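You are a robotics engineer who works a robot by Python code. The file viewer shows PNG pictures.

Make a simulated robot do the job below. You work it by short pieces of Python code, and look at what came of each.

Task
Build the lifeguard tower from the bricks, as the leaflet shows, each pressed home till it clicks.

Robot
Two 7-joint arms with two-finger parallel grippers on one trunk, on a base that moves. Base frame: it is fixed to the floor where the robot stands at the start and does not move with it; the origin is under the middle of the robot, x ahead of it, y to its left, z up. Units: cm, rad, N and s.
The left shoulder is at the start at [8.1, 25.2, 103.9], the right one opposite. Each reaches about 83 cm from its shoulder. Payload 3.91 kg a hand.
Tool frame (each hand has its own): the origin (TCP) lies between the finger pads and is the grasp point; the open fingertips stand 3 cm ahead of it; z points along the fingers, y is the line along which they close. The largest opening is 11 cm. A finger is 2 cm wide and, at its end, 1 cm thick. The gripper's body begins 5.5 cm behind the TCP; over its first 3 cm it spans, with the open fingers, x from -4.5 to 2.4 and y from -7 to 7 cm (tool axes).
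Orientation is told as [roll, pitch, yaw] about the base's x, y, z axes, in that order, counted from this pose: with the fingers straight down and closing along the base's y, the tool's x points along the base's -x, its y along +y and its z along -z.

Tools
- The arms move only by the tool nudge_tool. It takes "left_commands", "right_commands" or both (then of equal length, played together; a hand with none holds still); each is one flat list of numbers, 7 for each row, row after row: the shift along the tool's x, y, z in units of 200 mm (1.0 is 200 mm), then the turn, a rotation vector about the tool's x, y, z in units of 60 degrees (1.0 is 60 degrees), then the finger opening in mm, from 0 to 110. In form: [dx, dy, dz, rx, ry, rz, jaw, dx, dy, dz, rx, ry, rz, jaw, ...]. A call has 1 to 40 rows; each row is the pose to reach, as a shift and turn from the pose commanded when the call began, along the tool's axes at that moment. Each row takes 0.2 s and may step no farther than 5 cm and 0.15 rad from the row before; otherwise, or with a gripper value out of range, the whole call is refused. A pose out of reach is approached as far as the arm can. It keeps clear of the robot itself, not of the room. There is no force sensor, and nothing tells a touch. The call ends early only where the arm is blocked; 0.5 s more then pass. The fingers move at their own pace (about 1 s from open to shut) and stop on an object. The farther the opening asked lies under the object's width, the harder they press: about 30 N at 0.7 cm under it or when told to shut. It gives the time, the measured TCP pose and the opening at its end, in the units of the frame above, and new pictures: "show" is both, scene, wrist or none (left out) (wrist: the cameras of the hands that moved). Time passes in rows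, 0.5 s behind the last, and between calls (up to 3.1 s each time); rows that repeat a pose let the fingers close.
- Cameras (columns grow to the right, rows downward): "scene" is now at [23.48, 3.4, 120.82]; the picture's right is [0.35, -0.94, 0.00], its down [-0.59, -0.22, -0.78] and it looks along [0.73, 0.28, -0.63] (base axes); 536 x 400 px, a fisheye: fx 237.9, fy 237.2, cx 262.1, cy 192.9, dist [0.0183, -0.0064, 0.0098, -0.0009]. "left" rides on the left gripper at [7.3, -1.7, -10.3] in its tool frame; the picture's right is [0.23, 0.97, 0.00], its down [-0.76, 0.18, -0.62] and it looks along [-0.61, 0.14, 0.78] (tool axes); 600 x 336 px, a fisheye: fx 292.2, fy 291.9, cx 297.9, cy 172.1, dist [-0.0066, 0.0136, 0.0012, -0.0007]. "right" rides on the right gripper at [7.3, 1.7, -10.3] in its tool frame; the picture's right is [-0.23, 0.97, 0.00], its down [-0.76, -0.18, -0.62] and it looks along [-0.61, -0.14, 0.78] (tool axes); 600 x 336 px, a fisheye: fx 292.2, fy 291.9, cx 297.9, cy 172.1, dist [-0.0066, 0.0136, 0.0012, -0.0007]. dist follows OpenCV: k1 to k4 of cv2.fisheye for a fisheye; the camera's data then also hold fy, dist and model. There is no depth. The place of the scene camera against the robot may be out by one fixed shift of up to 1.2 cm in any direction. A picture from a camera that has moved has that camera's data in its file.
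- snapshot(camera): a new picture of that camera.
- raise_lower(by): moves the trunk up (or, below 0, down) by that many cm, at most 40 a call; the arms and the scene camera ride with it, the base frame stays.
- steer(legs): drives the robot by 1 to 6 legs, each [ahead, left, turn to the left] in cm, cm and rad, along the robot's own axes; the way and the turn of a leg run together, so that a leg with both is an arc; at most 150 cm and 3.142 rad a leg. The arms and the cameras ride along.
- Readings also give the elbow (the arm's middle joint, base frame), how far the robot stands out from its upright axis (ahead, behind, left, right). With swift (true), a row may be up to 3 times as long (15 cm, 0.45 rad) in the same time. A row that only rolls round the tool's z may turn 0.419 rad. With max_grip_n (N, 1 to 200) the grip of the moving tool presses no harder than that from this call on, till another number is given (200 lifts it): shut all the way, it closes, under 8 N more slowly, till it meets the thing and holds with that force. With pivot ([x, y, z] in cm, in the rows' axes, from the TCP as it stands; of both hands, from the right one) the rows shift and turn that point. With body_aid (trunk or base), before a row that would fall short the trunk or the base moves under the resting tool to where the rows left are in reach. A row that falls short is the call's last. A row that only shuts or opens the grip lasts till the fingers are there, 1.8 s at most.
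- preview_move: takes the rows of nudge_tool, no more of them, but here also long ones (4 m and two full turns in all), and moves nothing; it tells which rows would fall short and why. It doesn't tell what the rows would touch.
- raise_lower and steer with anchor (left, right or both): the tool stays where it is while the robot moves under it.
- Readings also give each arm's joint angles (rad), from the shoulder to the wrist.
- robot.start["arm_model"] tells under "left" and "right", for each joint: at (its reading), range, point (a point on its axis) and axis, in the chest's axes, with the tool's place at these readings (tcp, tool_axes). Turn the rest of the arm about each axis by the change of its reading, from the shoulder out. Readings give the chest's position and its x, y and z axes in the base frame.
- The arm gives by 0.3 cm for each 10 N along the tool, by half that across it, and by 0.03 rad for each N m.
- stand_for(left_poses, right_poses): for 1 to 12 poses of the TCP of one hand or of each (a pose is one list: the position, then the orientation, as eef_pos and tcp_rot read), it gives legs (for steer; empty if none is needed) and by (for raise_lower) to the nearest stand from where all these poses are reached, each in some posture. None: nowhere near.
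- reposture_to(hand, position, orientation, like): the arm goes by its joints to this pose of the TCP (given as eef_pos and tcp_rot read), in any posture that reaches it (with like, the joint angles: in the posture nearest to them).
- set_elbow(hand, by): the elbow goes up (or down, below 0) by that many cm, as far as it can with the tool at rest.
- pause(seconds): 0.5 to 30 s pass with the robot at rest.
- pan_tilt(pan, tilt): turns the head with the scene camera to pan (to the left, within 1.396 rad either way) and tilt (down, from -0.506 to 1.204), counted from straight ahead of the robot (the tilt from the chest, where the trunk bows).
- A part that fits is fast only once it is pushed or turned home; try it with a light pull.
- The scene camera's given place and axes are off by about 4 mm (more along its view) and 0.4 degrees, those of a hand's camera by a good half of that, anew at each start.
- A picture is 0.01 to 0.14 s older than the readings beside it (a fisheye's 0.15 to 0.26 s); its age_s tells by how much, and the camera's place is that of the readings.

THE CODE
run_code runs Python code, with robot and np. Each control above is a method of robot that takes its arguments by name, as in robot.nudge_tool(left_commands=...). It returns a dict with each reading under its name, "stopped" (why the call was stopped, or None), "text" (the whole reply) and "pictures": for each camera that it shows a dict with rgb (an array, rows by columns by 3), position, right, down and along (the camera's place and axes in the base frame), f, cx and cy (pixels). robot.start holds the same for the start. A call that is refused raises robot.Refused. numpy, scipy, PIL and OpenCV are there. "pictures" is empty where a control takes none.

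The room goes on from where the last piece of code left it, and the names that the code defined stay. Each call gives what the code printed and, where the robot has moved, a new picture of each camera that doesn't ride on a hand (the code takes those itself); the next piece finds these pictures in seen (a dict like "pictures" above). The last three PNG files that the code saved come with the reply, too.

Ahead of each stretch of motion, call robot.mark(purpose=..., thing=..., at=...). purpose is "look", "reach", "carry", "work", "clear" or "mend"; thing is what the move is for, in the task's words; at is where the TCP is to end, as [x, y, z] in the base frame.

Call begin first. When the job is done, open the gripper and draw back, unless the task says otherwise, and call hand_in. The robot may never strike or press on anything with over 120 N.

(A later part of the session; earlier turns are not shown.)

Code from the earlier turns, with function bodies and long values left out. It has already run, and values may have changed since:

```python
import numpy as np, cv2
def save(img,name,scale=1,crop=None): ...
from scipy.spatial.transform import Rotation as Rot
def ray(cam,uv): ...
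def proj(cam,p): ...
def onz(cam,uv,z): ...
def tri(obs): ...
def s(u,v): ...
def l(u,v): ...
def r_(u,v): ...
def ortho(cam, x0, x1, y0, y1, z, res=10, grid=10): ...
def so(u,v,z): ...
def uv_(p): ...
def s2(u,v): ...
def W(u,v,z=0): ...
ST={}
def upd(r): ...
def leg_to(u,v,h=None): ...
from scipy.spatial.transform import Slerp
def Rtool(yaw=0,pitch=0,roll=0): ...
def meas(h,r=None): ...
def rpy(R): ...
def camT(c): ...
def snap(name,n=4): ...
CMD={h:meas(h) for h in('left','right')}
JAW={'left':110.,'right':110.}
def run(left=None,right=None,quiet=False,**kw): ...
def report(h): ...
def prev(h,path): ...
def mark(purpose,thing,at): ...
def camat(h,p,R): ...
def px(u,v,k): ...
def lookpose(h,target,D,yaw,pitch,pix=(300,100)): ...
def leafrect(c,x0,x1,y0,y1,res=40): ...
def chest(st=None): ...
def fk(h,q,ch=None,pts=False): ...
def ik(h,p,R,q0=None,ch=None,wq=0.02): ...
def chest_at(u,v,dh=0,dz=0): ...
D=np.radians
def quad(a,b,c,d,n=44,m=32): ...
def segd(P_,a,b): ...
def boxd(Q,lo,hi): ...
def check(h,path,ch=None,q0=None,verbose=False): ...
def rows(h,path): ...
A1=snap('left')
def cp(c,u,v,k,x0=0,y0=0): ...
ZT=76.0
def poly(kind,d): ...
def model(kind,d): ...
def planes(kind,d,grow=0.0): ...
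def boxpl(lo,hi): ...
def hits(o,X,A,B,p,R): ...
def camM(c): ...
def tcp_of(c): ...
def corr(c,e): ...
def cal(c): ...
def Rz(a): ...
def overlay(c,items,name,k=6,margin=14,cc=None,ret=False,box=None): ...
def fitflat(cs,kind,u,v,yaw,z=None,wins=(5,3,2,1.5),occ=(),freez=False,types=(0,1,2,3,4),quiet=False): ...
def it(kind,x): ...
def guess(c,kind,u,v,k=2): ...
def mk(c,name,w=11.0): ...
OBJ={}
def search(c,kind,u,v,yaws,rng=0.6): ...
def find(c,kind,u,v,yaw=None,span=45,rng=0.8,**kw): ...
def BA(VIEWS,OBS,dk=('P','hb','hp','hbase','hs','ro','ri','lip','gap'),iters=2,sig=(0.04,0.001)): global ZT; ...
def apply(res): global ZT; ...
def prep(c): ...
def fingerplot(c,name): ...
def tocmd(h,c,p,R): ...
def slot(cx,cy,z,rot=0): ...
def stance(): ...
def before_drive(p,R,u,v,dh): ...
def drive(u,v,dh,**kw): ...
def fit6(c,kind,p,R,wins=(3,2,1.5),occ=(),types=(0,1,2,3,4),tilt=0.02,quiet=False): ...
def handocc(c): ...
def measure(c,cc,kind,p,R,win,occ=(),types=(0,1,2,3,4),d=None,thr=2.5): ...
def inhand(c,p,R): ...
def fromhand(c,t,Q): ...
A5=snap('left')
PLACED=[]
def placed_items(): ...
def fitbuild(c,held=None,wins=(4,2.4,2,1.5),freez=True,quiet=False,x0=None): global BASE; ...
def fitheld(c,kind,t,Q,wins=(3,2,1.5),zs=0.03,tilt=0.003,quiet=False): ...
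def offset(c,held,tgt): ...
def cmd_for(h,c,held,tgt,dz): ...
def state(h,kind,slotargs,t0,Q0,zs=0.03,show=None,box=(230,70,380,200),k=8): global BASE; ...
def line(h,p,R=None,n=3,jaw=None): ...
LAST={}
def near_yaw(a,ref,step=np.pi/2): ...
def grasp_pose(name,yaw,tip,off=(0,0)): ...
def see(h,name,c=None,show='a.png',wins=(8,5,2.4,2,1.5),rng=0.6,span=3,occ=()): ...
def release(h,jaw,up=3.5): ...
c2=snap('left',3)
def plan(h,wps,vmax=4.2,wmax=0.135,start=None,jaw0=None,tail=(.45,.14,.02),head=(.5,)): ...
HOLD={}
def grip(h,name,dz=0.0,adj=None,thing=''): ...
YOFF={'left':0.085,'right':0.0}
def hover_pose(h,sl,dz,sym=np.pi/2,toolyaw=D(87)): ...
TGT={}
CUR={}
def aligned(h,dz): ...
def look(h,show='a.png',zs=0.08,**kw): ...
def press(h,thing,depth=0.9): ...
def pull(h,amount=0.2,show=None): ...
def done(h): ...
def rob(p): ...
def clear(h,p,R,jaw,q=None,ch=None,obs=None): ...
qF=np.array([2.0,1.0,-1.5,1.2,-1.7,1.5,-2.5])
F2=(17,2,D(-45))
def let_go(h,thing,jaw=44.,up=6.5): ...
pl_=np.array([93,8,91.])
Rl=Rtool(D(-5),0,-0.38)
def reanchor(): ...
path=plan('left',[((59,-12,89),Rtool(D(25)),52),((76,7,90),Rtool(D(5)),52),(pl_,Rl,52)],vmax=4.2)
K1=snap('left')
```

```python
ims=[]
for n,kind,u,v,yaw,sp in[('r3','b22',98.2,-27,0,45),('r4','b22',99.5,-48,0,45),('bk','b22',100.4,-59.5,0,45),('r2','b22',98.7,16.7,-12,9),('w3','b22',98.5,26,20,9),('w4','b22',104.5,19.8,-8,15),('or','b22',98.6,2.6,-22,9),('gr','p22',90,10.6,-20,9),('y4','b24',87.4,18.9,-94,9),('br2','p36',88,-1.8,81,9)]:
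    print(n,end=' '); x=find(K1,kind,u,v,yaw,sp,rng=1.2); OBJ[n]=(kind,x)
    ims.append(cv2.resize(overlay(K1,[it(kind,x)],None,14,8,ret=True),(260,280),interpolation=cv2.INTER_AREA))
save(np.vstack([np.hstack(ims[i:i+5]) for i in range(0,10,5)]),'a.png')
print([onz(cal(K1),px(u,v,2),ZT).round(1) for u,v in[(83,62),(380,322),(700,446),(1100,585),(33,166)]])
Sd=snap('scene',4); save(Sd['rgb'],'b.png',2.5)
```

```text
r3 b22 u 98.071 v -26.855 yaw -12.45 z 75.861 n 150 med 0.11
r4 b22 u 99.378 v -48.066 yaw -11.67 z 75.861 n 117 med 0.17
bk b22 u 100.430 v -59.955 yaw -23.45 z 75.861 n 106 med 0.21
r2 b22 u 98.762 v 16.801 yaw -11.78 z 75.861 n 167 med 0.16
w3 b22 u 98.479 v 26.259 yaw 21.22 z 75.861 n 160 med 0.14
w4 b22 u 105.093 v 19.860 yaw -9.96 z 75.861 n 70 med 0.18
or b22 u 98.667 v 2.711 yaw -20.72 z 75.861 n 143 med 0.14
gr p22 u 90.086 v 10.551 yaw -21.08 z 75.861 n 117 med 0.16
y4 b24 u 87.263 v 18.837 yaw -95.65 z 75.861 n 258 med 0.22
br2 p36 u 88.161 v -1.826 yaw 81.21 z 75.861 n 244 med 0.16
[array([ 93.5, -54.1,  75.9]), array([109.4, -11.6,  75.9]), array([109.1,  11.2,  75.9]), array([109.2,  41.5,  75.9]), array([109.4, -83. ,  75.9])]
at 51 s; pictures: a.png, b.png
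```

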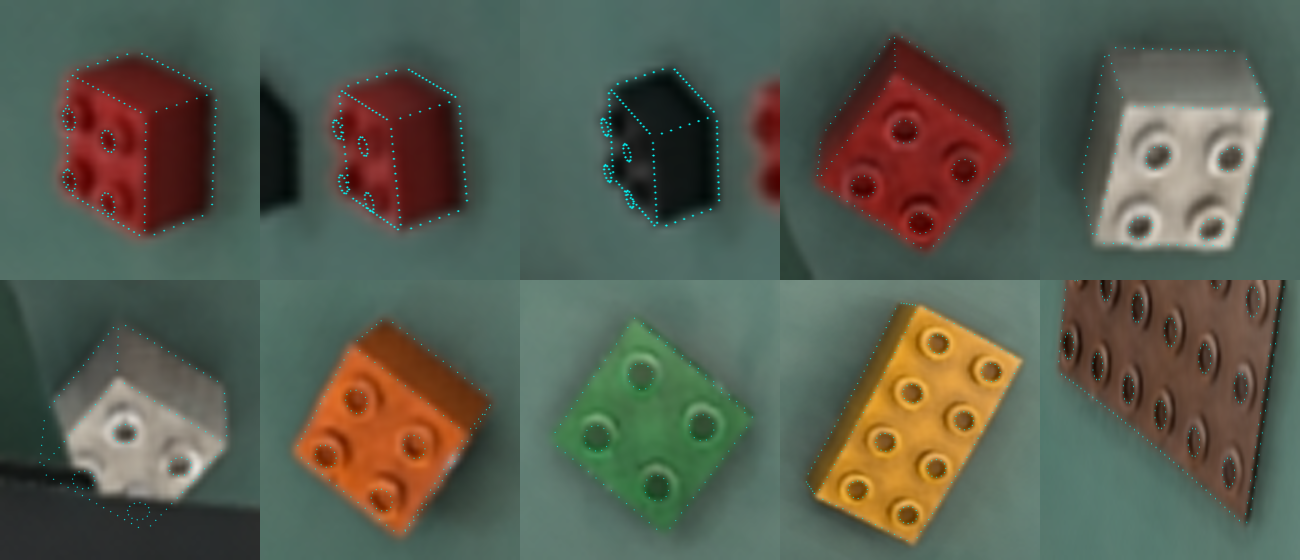

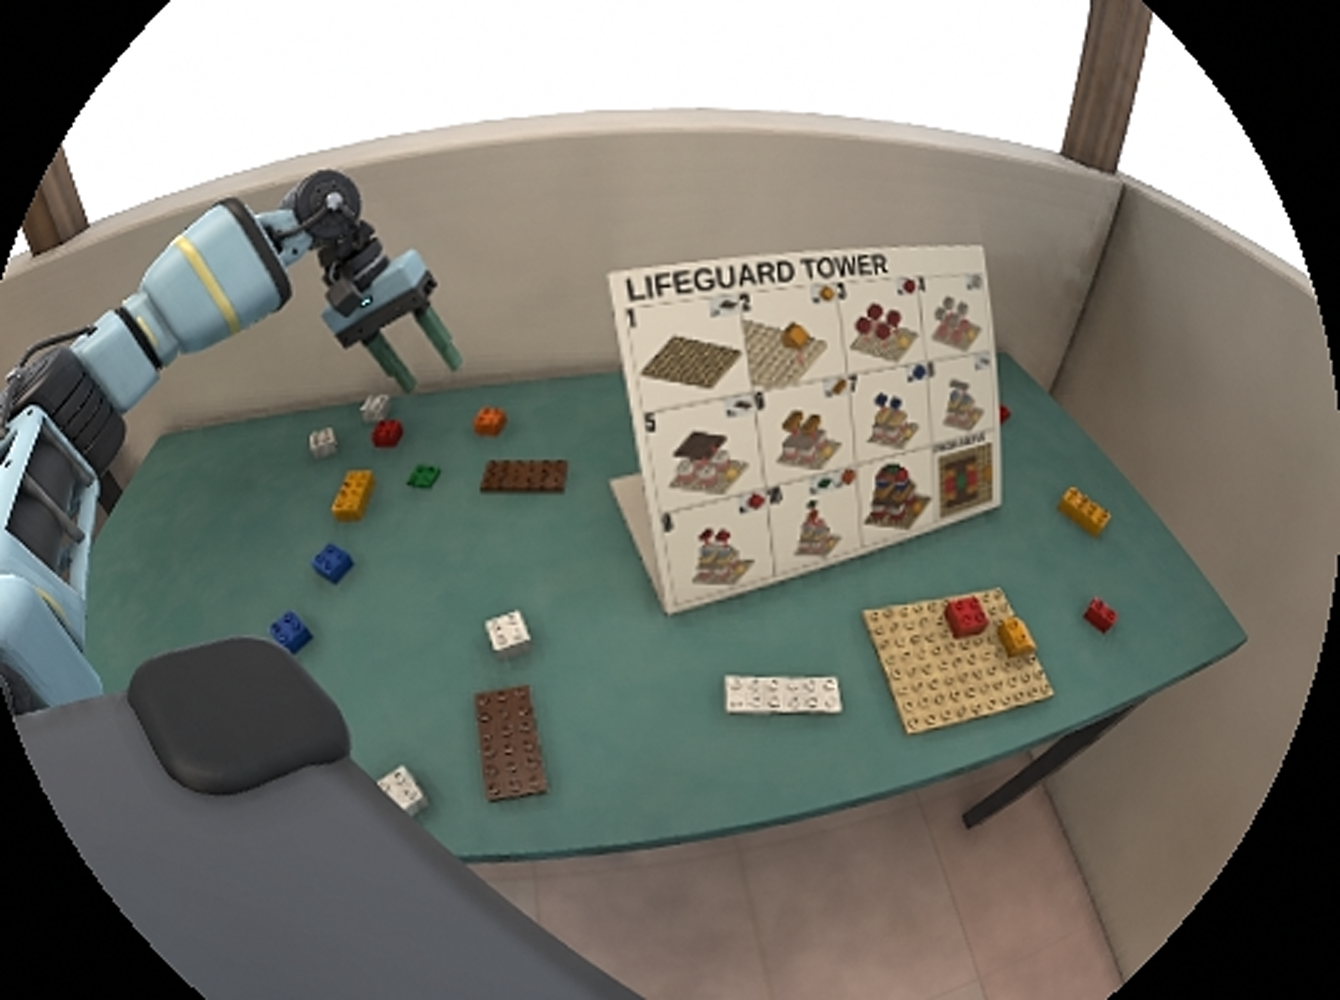

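```python
yaw=near_yaw(OBJ['r2'][1][2],D(0)); g,Rg=grasp_pose('r2',yaw,0.85)
pc,Rc=tocmd('left',K1,g,Rg); Rc=Rg; print(g,pc)
path=plan('left',[(pc+[-0.2,-0.3,4],Rc,52),(pc,Rc,52)],vmax=3.2)
check('left',path); print(prev('left',path))
mark('reach','red 2x2 brick at the back left',g); run(left=path); c=see('left','r2'); save(c['rgb'],'b.png',2)
```

```text
[98.762 16.801 79.711] [98.638 16.9   79.826]
left 9 rows {'leaf': (17.7, 'fing', 0), 'wall': (5.1, 'wrist', 5)} ikerr 0.00 q [ 1.9    1.254 -1.394  1.013 -1.604  1.478 -2.837] elbow [ 70.481  29.223 101.782]
every row is in reach
left t=53.2 pos [98.641 16.937 79.67 ] rpy [-0.007  0.004 -0.2  ] err [ 0.003  0.037 -0.156] [-0.006  0.005  0.005] w 5.27 q [1.958, 1.258, -1.478, 1.007, -1.564, 1.463, -2.843]
b22 u 98.628 v 16.635 yaw -12.09 z 75.861 n 141 med 0.32
  in tool axes [ 0.059 -0.243  3.806] yaw err 0.51
at 53 s; pictures: scene, a.png, b.png
```

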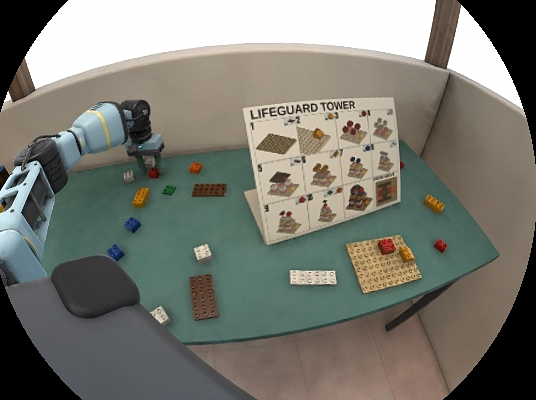

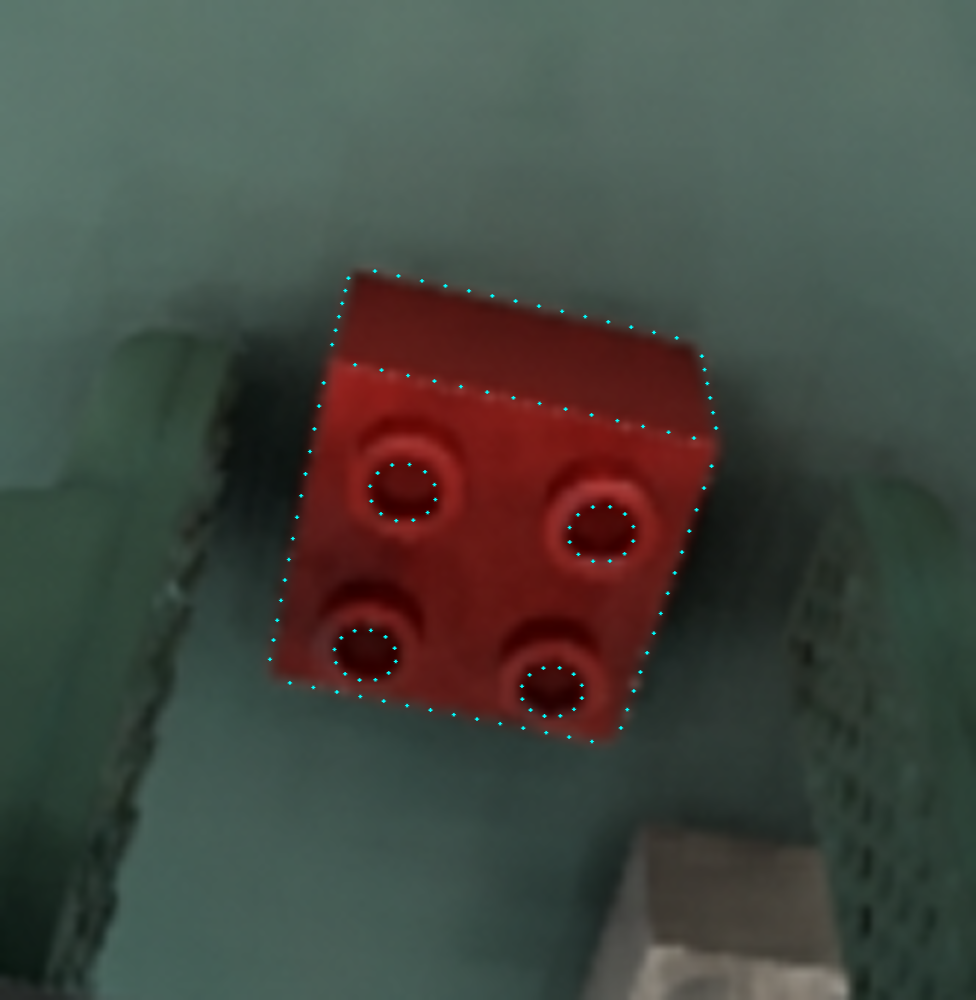

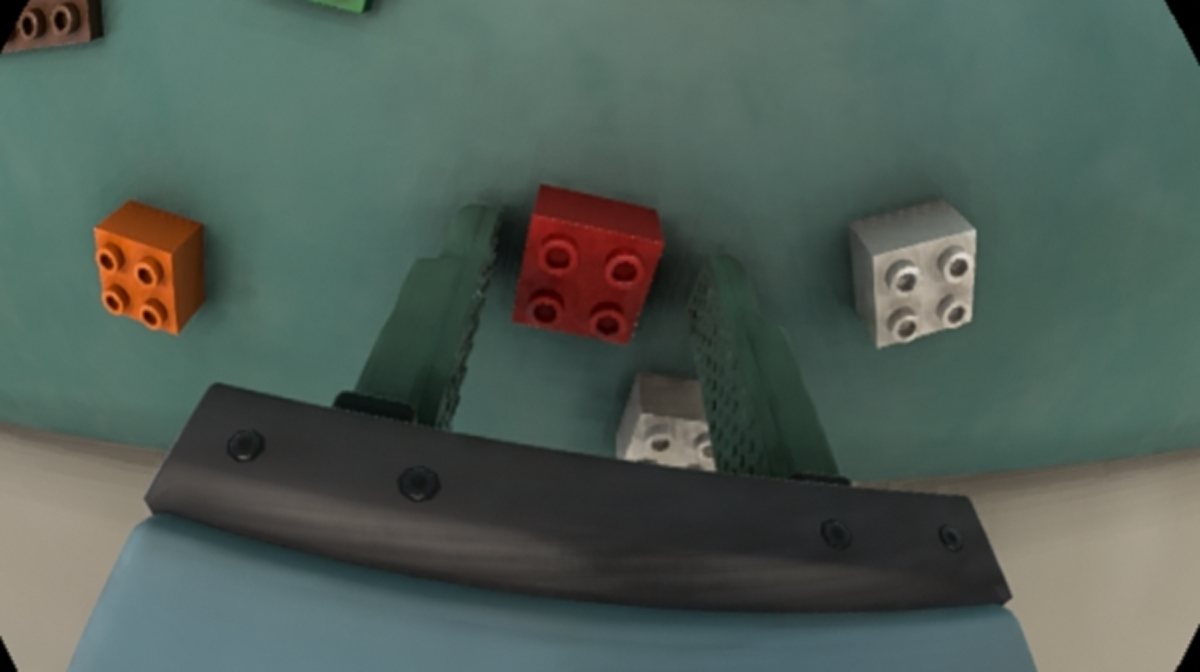

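```python
def trueR(h):
    c=LAST[h]; return Rot.from_matrix([tcp_of(c)[1],c['tcp'][1]]).mean().as_matrix()
def reanchor_rot(h): CMD[h]=(CMD[h][0],trueR(h))
def grip(h,name,tip=None,xoff=None,zfix=None):
    """rows that centre the fingers and close; sets the expected in-hand pose"""
    c=LAST[h]; kind,x=OBJ[name]; reanchor_rot(h)
    y=fitflat(c,kind,*x[:3],wins=(2.4,2,1.5,1.5),freez=zfix is None,quiet=True); t,Q=inhand(c,y[[0,1,3]],Rz(y[2]))
    p,R=CMD[h]; d=np.array([0 if xoff is None else t[0]-xoff,t[1]-YOFF[h],0 if tip is None else t[2]-3-tip]); print('  seen',t,'adjust',d)
    d[np.abs(d)<0.1]=0
    t=t-d; t[1]=YOFF[h]
    k=np.argmax(abs(Q[1])); a=Q[:,k]*np.sign(Q[1,k]); rv=np.cross(a,[0,1,0]); Q=Rot.from_rotvec(rv).as_matrix()@Q
    HOLD[h]=(name,kind,t,Q); p=p+R@d
    return ([(p,R,JAW[h])] if np.linalg.norm(d)>0.02 else [])+[(p,R,0.)]
def carry_path(h,gr,vias,ph,Rh,lift=3.5,vmax=4.0,pre=2.4):
    p,R,_=gr[-1]
    return plan(h,[(p+[0,0,lift],R)]+vias+[(ph+[0,0,pre],Rh),(ph,Rh)],vmax=vmax,start=(p,R),jaw0=0)
gr=grip('left','r2',tip=0.85); print(HOLD['left'])
ph,Rh=hover_pose('left',(6,2,0,0),0.46+0.5,toolyaw=D(-3)); print(ph,TGT,rpy(Rh))
carry=carry_path('left',gr,[((78,6,87),Rh),((60,-12,87),Rh),((55,-33,86),Rh)],ph,Rh)
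check('left',carry); print(prev('left',gr+carry))
```

```text
seen [-0.013 -0.225  3.943] adjust [ 0.    -0.31   0.093]
('r2', 'b22', array([-0.013,  0.085,  3.943]), array([[-1.   , -0.   ,  0.004],
       [-0.   ,  1.   , -0.   ],
       [-0.004, -0.   , -1.   ]]))
[ 53.966 -41.814  81.376] {'left': (6, 2, 0, 1.5707963267948966)} [-0.     0.004 -0.049]
left 25 rows {'leaf': (5.6, 'body', 10), 'wall': (5.0, 'wrist', 0)} ikerr 0.00 q [ 2.06  -0.101 -1.548  0.984 -1.662  1.545 -1.349] elbow [ 59.359 -11.43  101.423]
every row is in reach
at 53 s; pictures: scene
```

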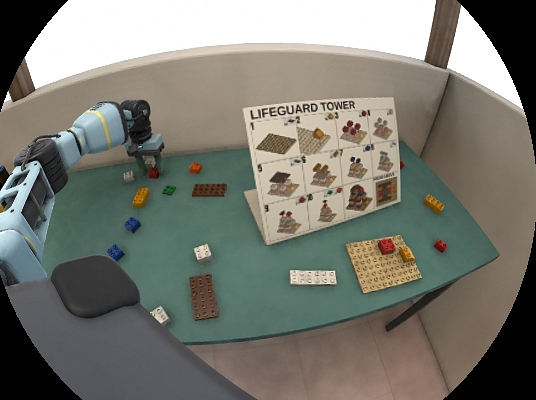

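```python
def do_carry(h,thing,gr,carry):
    mark('reach',thing,gr[-1][0]); run(**{h:gr},quiet=True); print('  grip width',ST[h+'_width'])
    mark('carry',thing,carry[-1][0]); r=run(**{h:carry})
    return look(h,box=(200,30,420,220),k=5.5)
o=do_carry('left','red 2x2 brick',gr,carry)
```

```text
grip width 3.03
left t=59.1 pos [ 53.764 -41.849  80.85 ] rpy [ 0.    -0.002 -0.053] err [-0.202 -0.035 -0.526] [-0.    -0.006 -0.005] w 3.03 q [2.054, -0.099, -1.55, 1.002, -1.672, 1.545, -1.337]
  off [0.01  0.149 0.796] rot [ 0.002 -0.007  0.003] held [-0.012  0.132  3.808] base [ 57.151 -40.369  75.667] -92.93 tcp-cmd [-0.108  0.021 -0.466] w 3.03
at 59 s; pictures: scene, a.png
```

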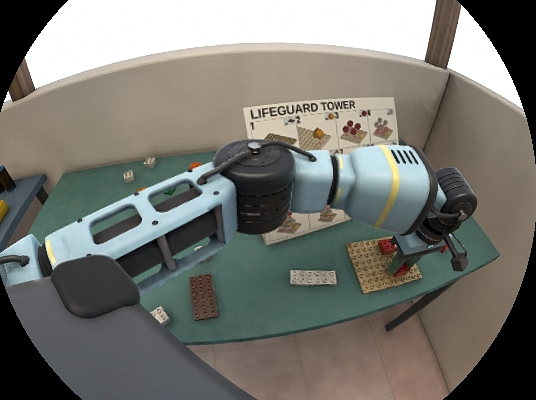

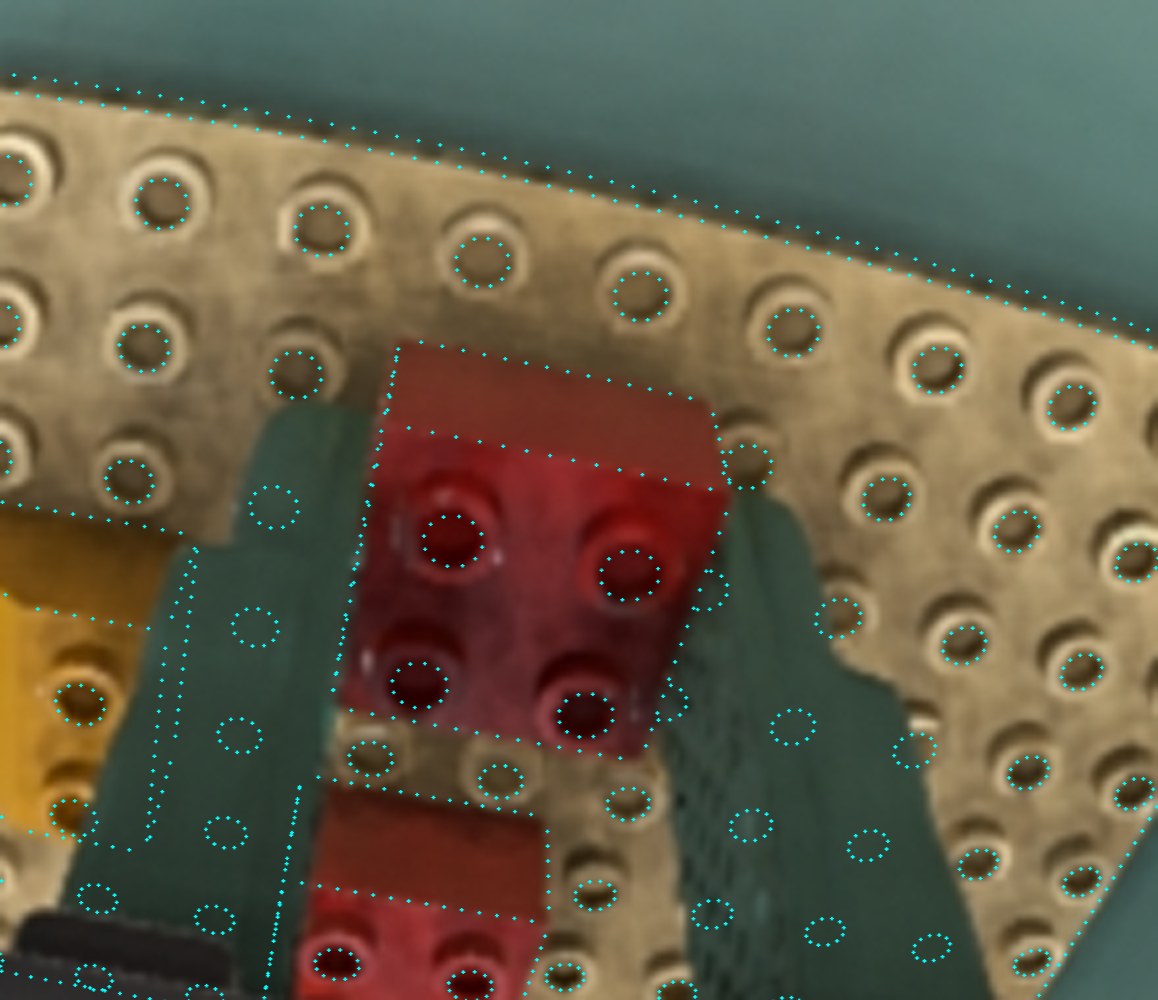

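```python
Qfix=Rg@gr[-1][1].T; p_old=pc
CMD['left']=(p_old+Qfix@(CMD['left'][0]-p_old),Qfix@CMD['left'][1]); CUR['leftcmd']=CMD['left']; report('left'); print(rpy(CMD['left'][1]))
def reanchor_rot(h): pass
def hold_update(h):
    name,kind,t,Q=HOLD[h]; HOLD[h]=(name,kind,CUR[h][1][0].copy(),Q)
def seat(h,thing,depth=0.9):
    hold_update(h); o=press(h,thing,depth)
    if abs(o[0][2])<0.09 and np.hypot(*o[0][:2])<0.1:
        o=pull(h)
        if abs(o[0][2])<0.09: done(h); print('SEATED',PLACED[-1]); return True
    print('NOT SEATED'); return False
seat('left','red 2x2 brick')
```

```text
left t=59.1 pos [ 53.764 -41.849  80.85 ] rpy [ 0.    -0.002 -0.053] err [ 0.061 -0.224 -0.007] [-0.005 -0.001 -0.   ] w 3.03 q [2.054, -0.099, -1.55, 1.002, -1.672, 1.545, -1.337]
[ 0.005 -0.001 -0.053]
left t=60.7 pos [ 53.714 -41.851  80.65 ] rpy [-0.    -0.006 -0.054] err [ 0.029 -0.078  1.51 ] [-0.006 -0.005  0.002] w 3.03 q [2.047, -0.113, -1.553, 0.977, -1.679, 1.539, -1.347]
  off [-0.092 -0.082  0.356] rot [ 0.002 -0.011  0.004] held [0.068 0.099 3.65 ] base [ 57.11  -40.123  75.986] -92.81 tcp-cmd [0.088 0.024 1.492] w 3.03
NOT SEATED
at 61 s; pictures: scene, a.png
```

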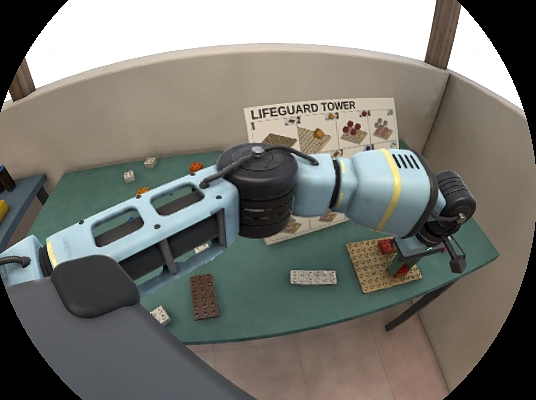

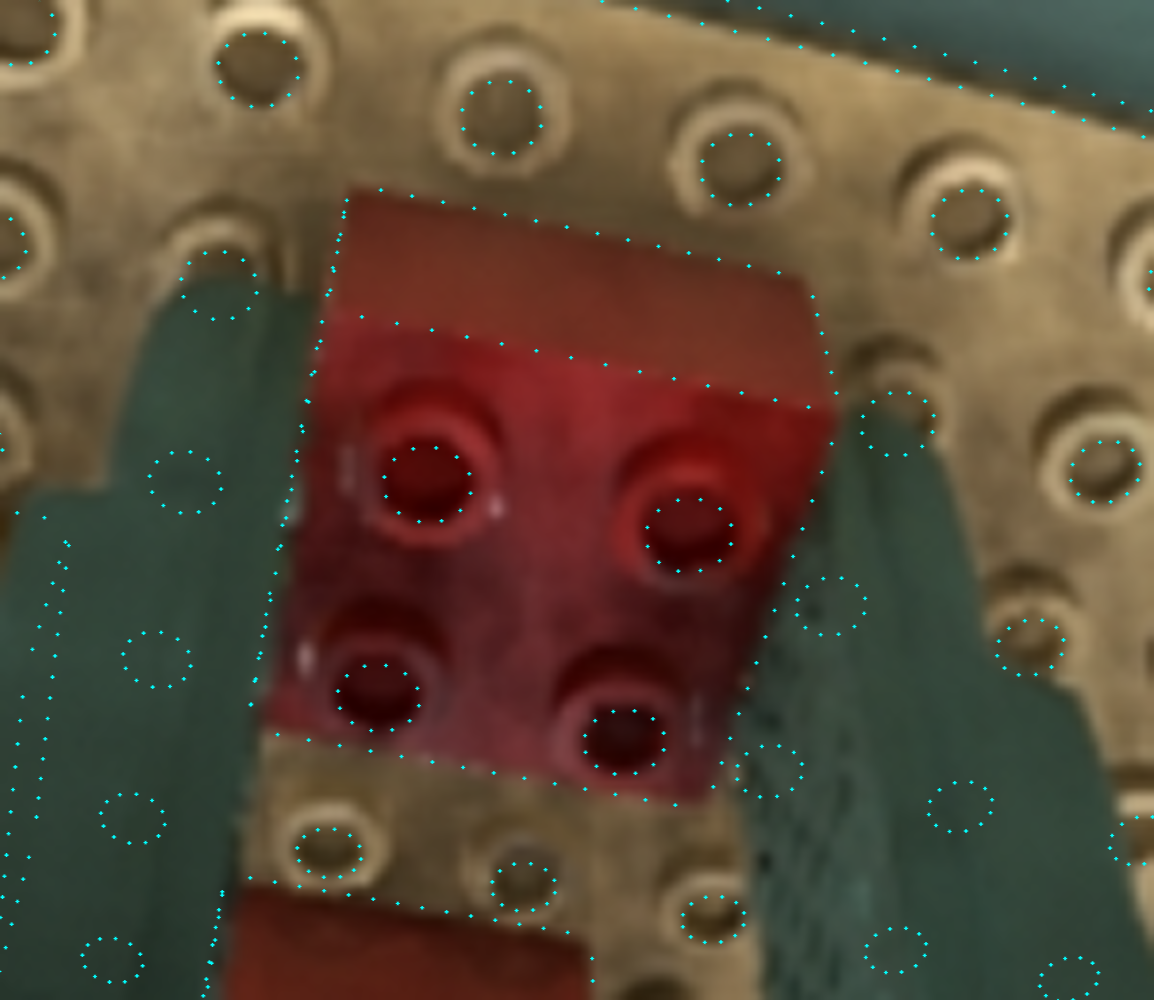

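```python
hold_update('left')
c,held,(pt,Rt)=CUR['left']; o,_=offset(c,held,(pt,Rt)); p0,R=CMD['left']
p1=p0+[0,0,1.5+0.3]; p2=p1-Rt@np.array([o[0],o[1],0])*0.5
mark('mend','red 2x2 brick',p2)
run(left=[(p0+[0,0,1.0],R,0.),(p1,R,0.),(p2,R,0.),(p2+[0,0,0.01],R,0.)]); o=look('left',zs=0.15)
```

```text
left t=61.9 pos [ 53.673 -41.822  81.09 ] rpy [ 0.001 -0.001 -0.053] err [-0.06  -0.088  0.14 ] [-0.004  0.     0.003] w 3.03 q [2.058, -0.106, -1.548, 0.993, -1.67, 1.548, -1.34]
  off [-0.16  -0.095  0.777] rot [ 0.003 -0.007 -0.   ] held [0.075 0.091 3.64 ] base [ 57.156 -40.116  76.214] -92.91 tcp-cmd [ 0.038 -0.006  0.32 ] w 3.03
at 62 s; pictures: scene, a.png
```

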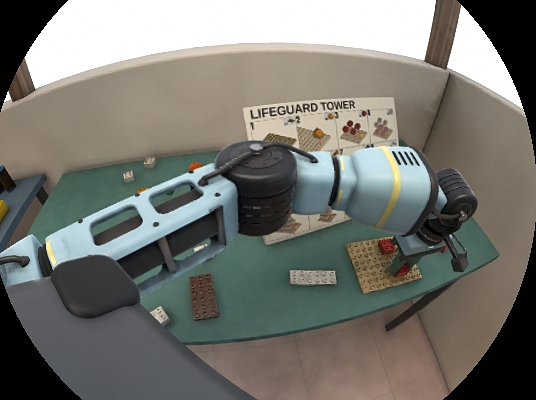

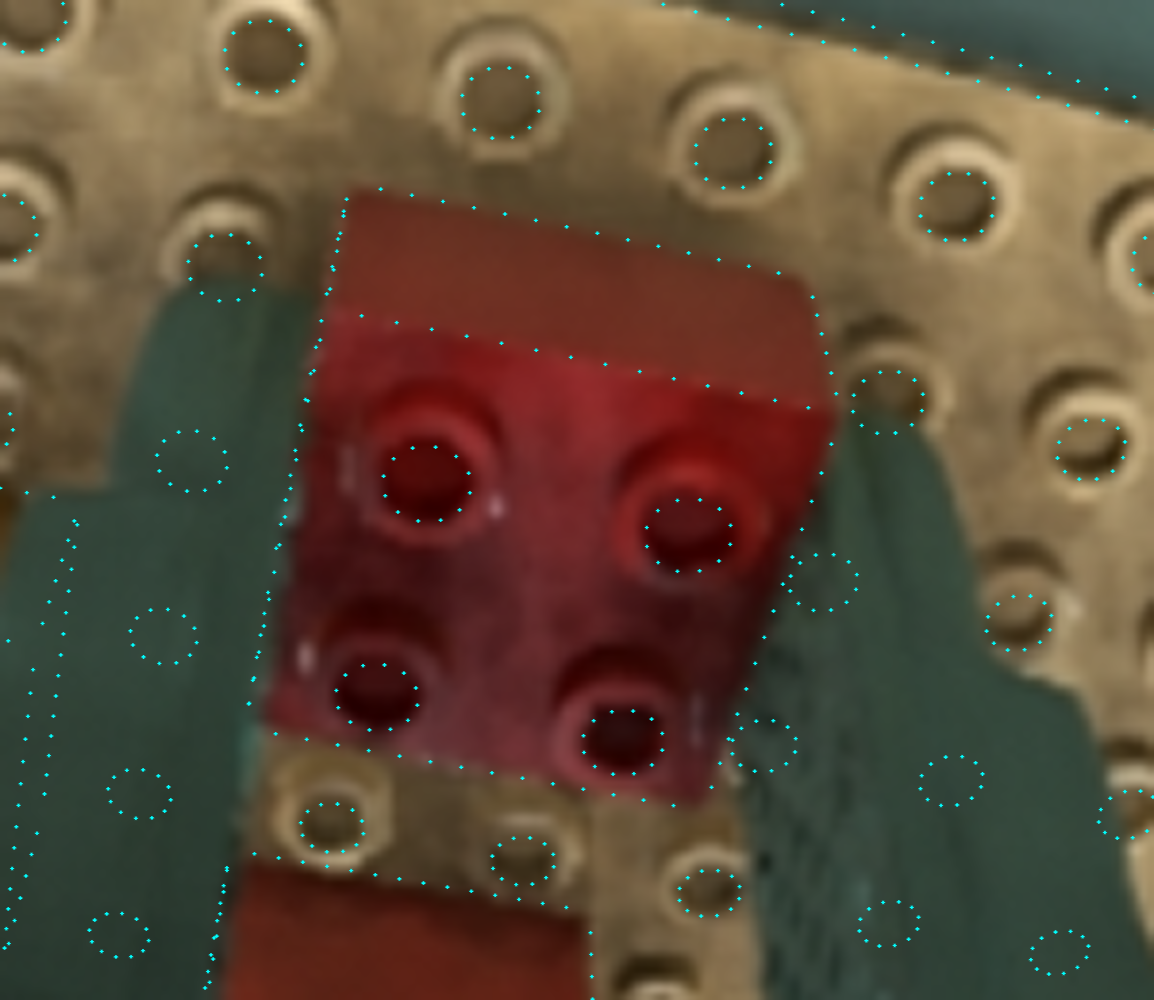

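```python
ALL=[]
_snap=snap
def snap(name,n=3):
    c=_snap(name,n); ALL.append(c); return c
c=LAST['left']; name,kind,t,Q=HOLD['left']
for z0 in(3.55,3.7,3.9):
    fitheld(c,kind,np.array([0.07-0.55*(z0-3.65),0.09,z0]),Q,zs=1.0,wins=(3,2,1.5,1.5))
def nudge_to(h,dz,thing,purpose='carry'):
    p,R=aligned(h,dz); p0,R0_=CMD[h]; sl=Slerp([0,1],Rot.from_matrix([R0_,R])); mark(purpose,thing,p)
    run(**{h:[(p0+(p-p0)*s,sl(s).as_matrix(),0.) for s in(0.9,1)]},quiet=True); return look(h,zs=0.5)
hold_update('left'); o=nudge_to('left',0.66,'red 2x2 brick','mend')
```

```text
held b22 n 137 rms 0.47 t [0.077 0.09  3.635] d [-0.048  0.     0.085 -0.     0.001 -0.004]
held b22 n 136 rms 0.45 t [0.081 0.086 3.626] d [ 0.038 -0.004 -0.074 -0.     0.    -0.003]
held b22 n 138 rms 0.46 t [0.07  0.093 3.647] d [ 0.137  0.003 -0.253 -0.     0.    -0.003]
  off [ 0.051 -0.007  0.747] rot [ 0.001 -0.007  0.003] held [0.093 0.083 3.602] base [ 57.102 -40.068  75.978] -92.82 tcp-cmd [0.056 0.037 0.135] w 3.03
at 63 s; pictures: scene, a.png
```

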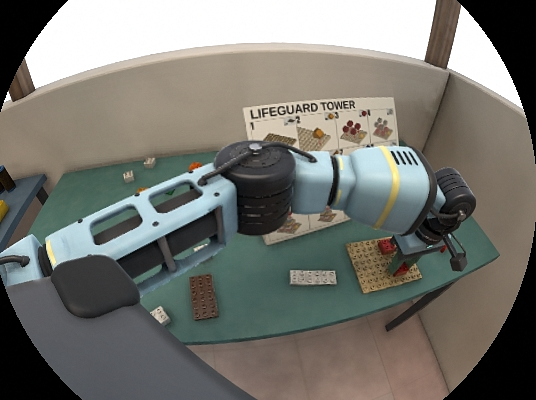

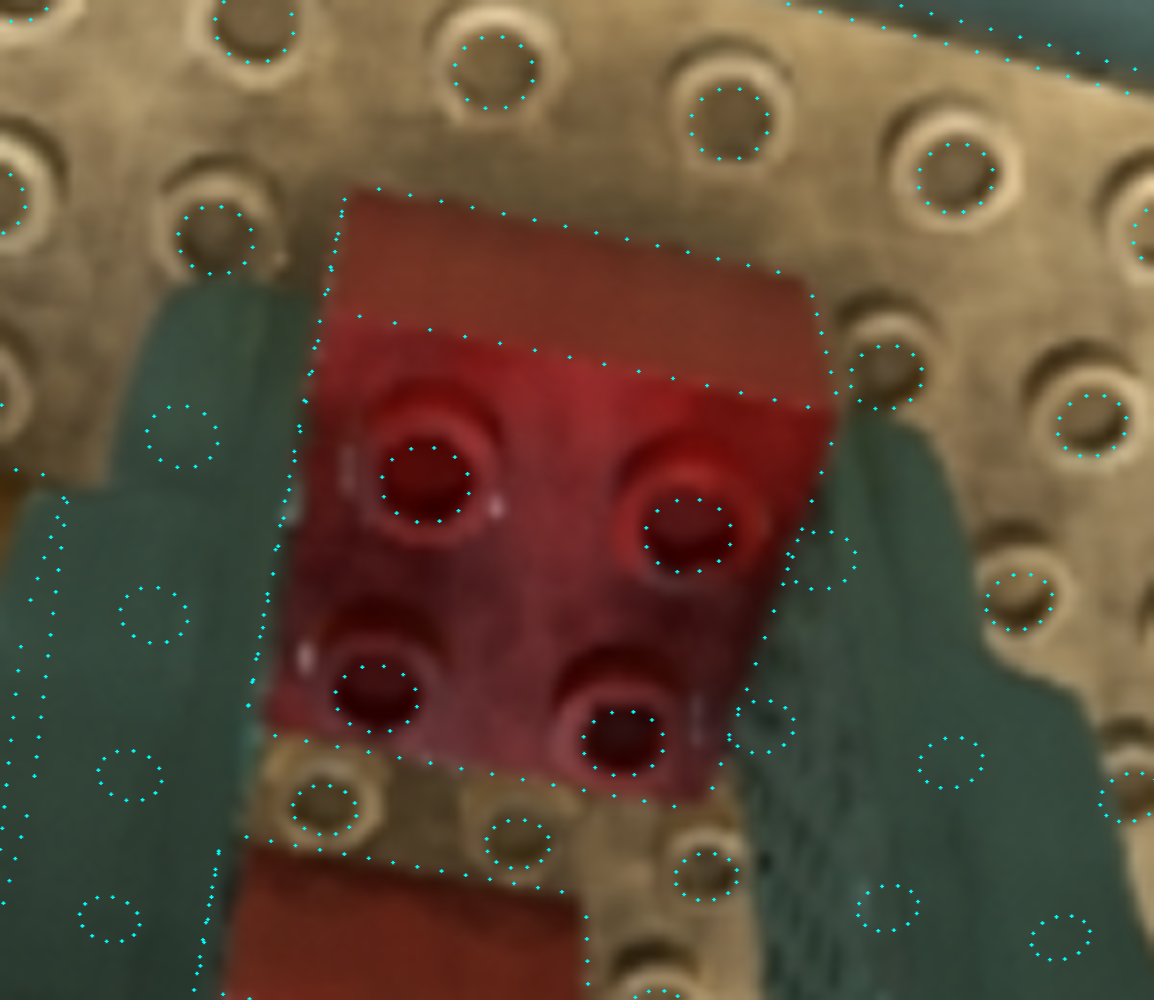

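```python
seat('left','red 2x2 brick')
```

```text
left t=64.1 pos [ 53.793 -41.686  80.21 ] rpy [-0.002 -0.003 -0.062] err [-0.053 -0.048  1.044] [-0.007 -0.001 -0.004] w 3.03 q [2.042, -0.105, -1.557, 0.986, -1.681, 1.531, -1.356]
  off [ 0.035  0.005 -0.031] rot [ 0.001 -0.006 -0.006] held [0.08  0.094 3.624] base [ 57.122 -40.141  75.864] -92.96 tcp-cmd [ 0.093 -0.032  0.931] w 3.03
left t=65.1 pos [ 53.741 -41.674  80.28 ] rpy [ 0.    -0.001 -0.062] err [-0.106 -0.036 -0.006] [-0.005  0.    -0.004] w 3.03 q [2.044, -0.101, -1.555, 0.998, -1.677, 1.534, -1.349]
  off [ 0.035 -0.003 -0.032] rot [ 0.002 -0.004 -0.006] held [0.079 0.091 3.627] base [ 57.006 -40.035  76.014] -92.91 tcp-cmd [-0.013  0.061 -0.037] w 3.03
SEATED ('r2', 'b22', 6, 2, 0, 1.5707963267948966)
at 65 s; pictures: scene, a.png
```

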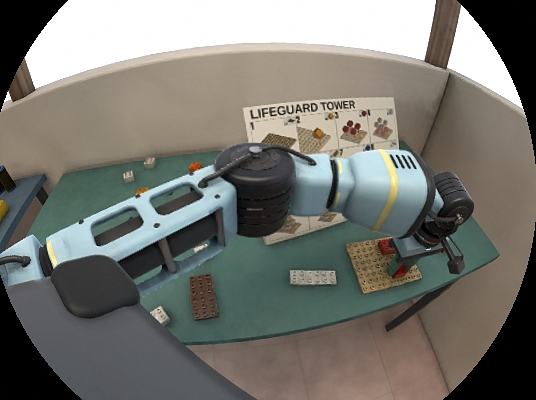

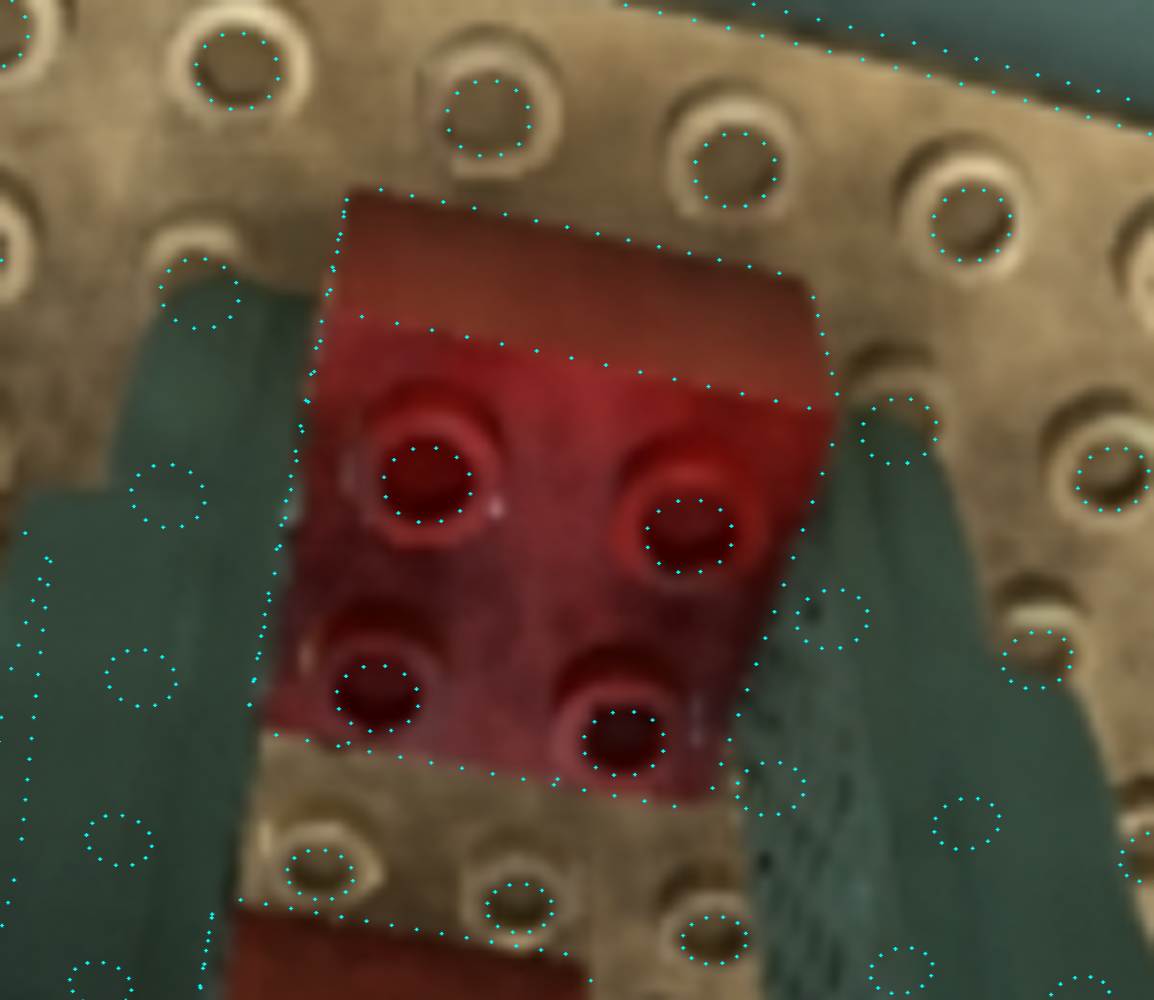

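```python
def br(im,g=0.6): return (255*(im/255.)**g).astype(np.uint8)
save(br(c2['rgb']),'a.png',5,(400,0,600,336)); save(br(A5['rgb']),'b.png',5,(400,0,600,336)); save(br(A1['rgb']),'c.png',2)
```

```text
at 65 s; pictures: a.png, b.png, c.png
```

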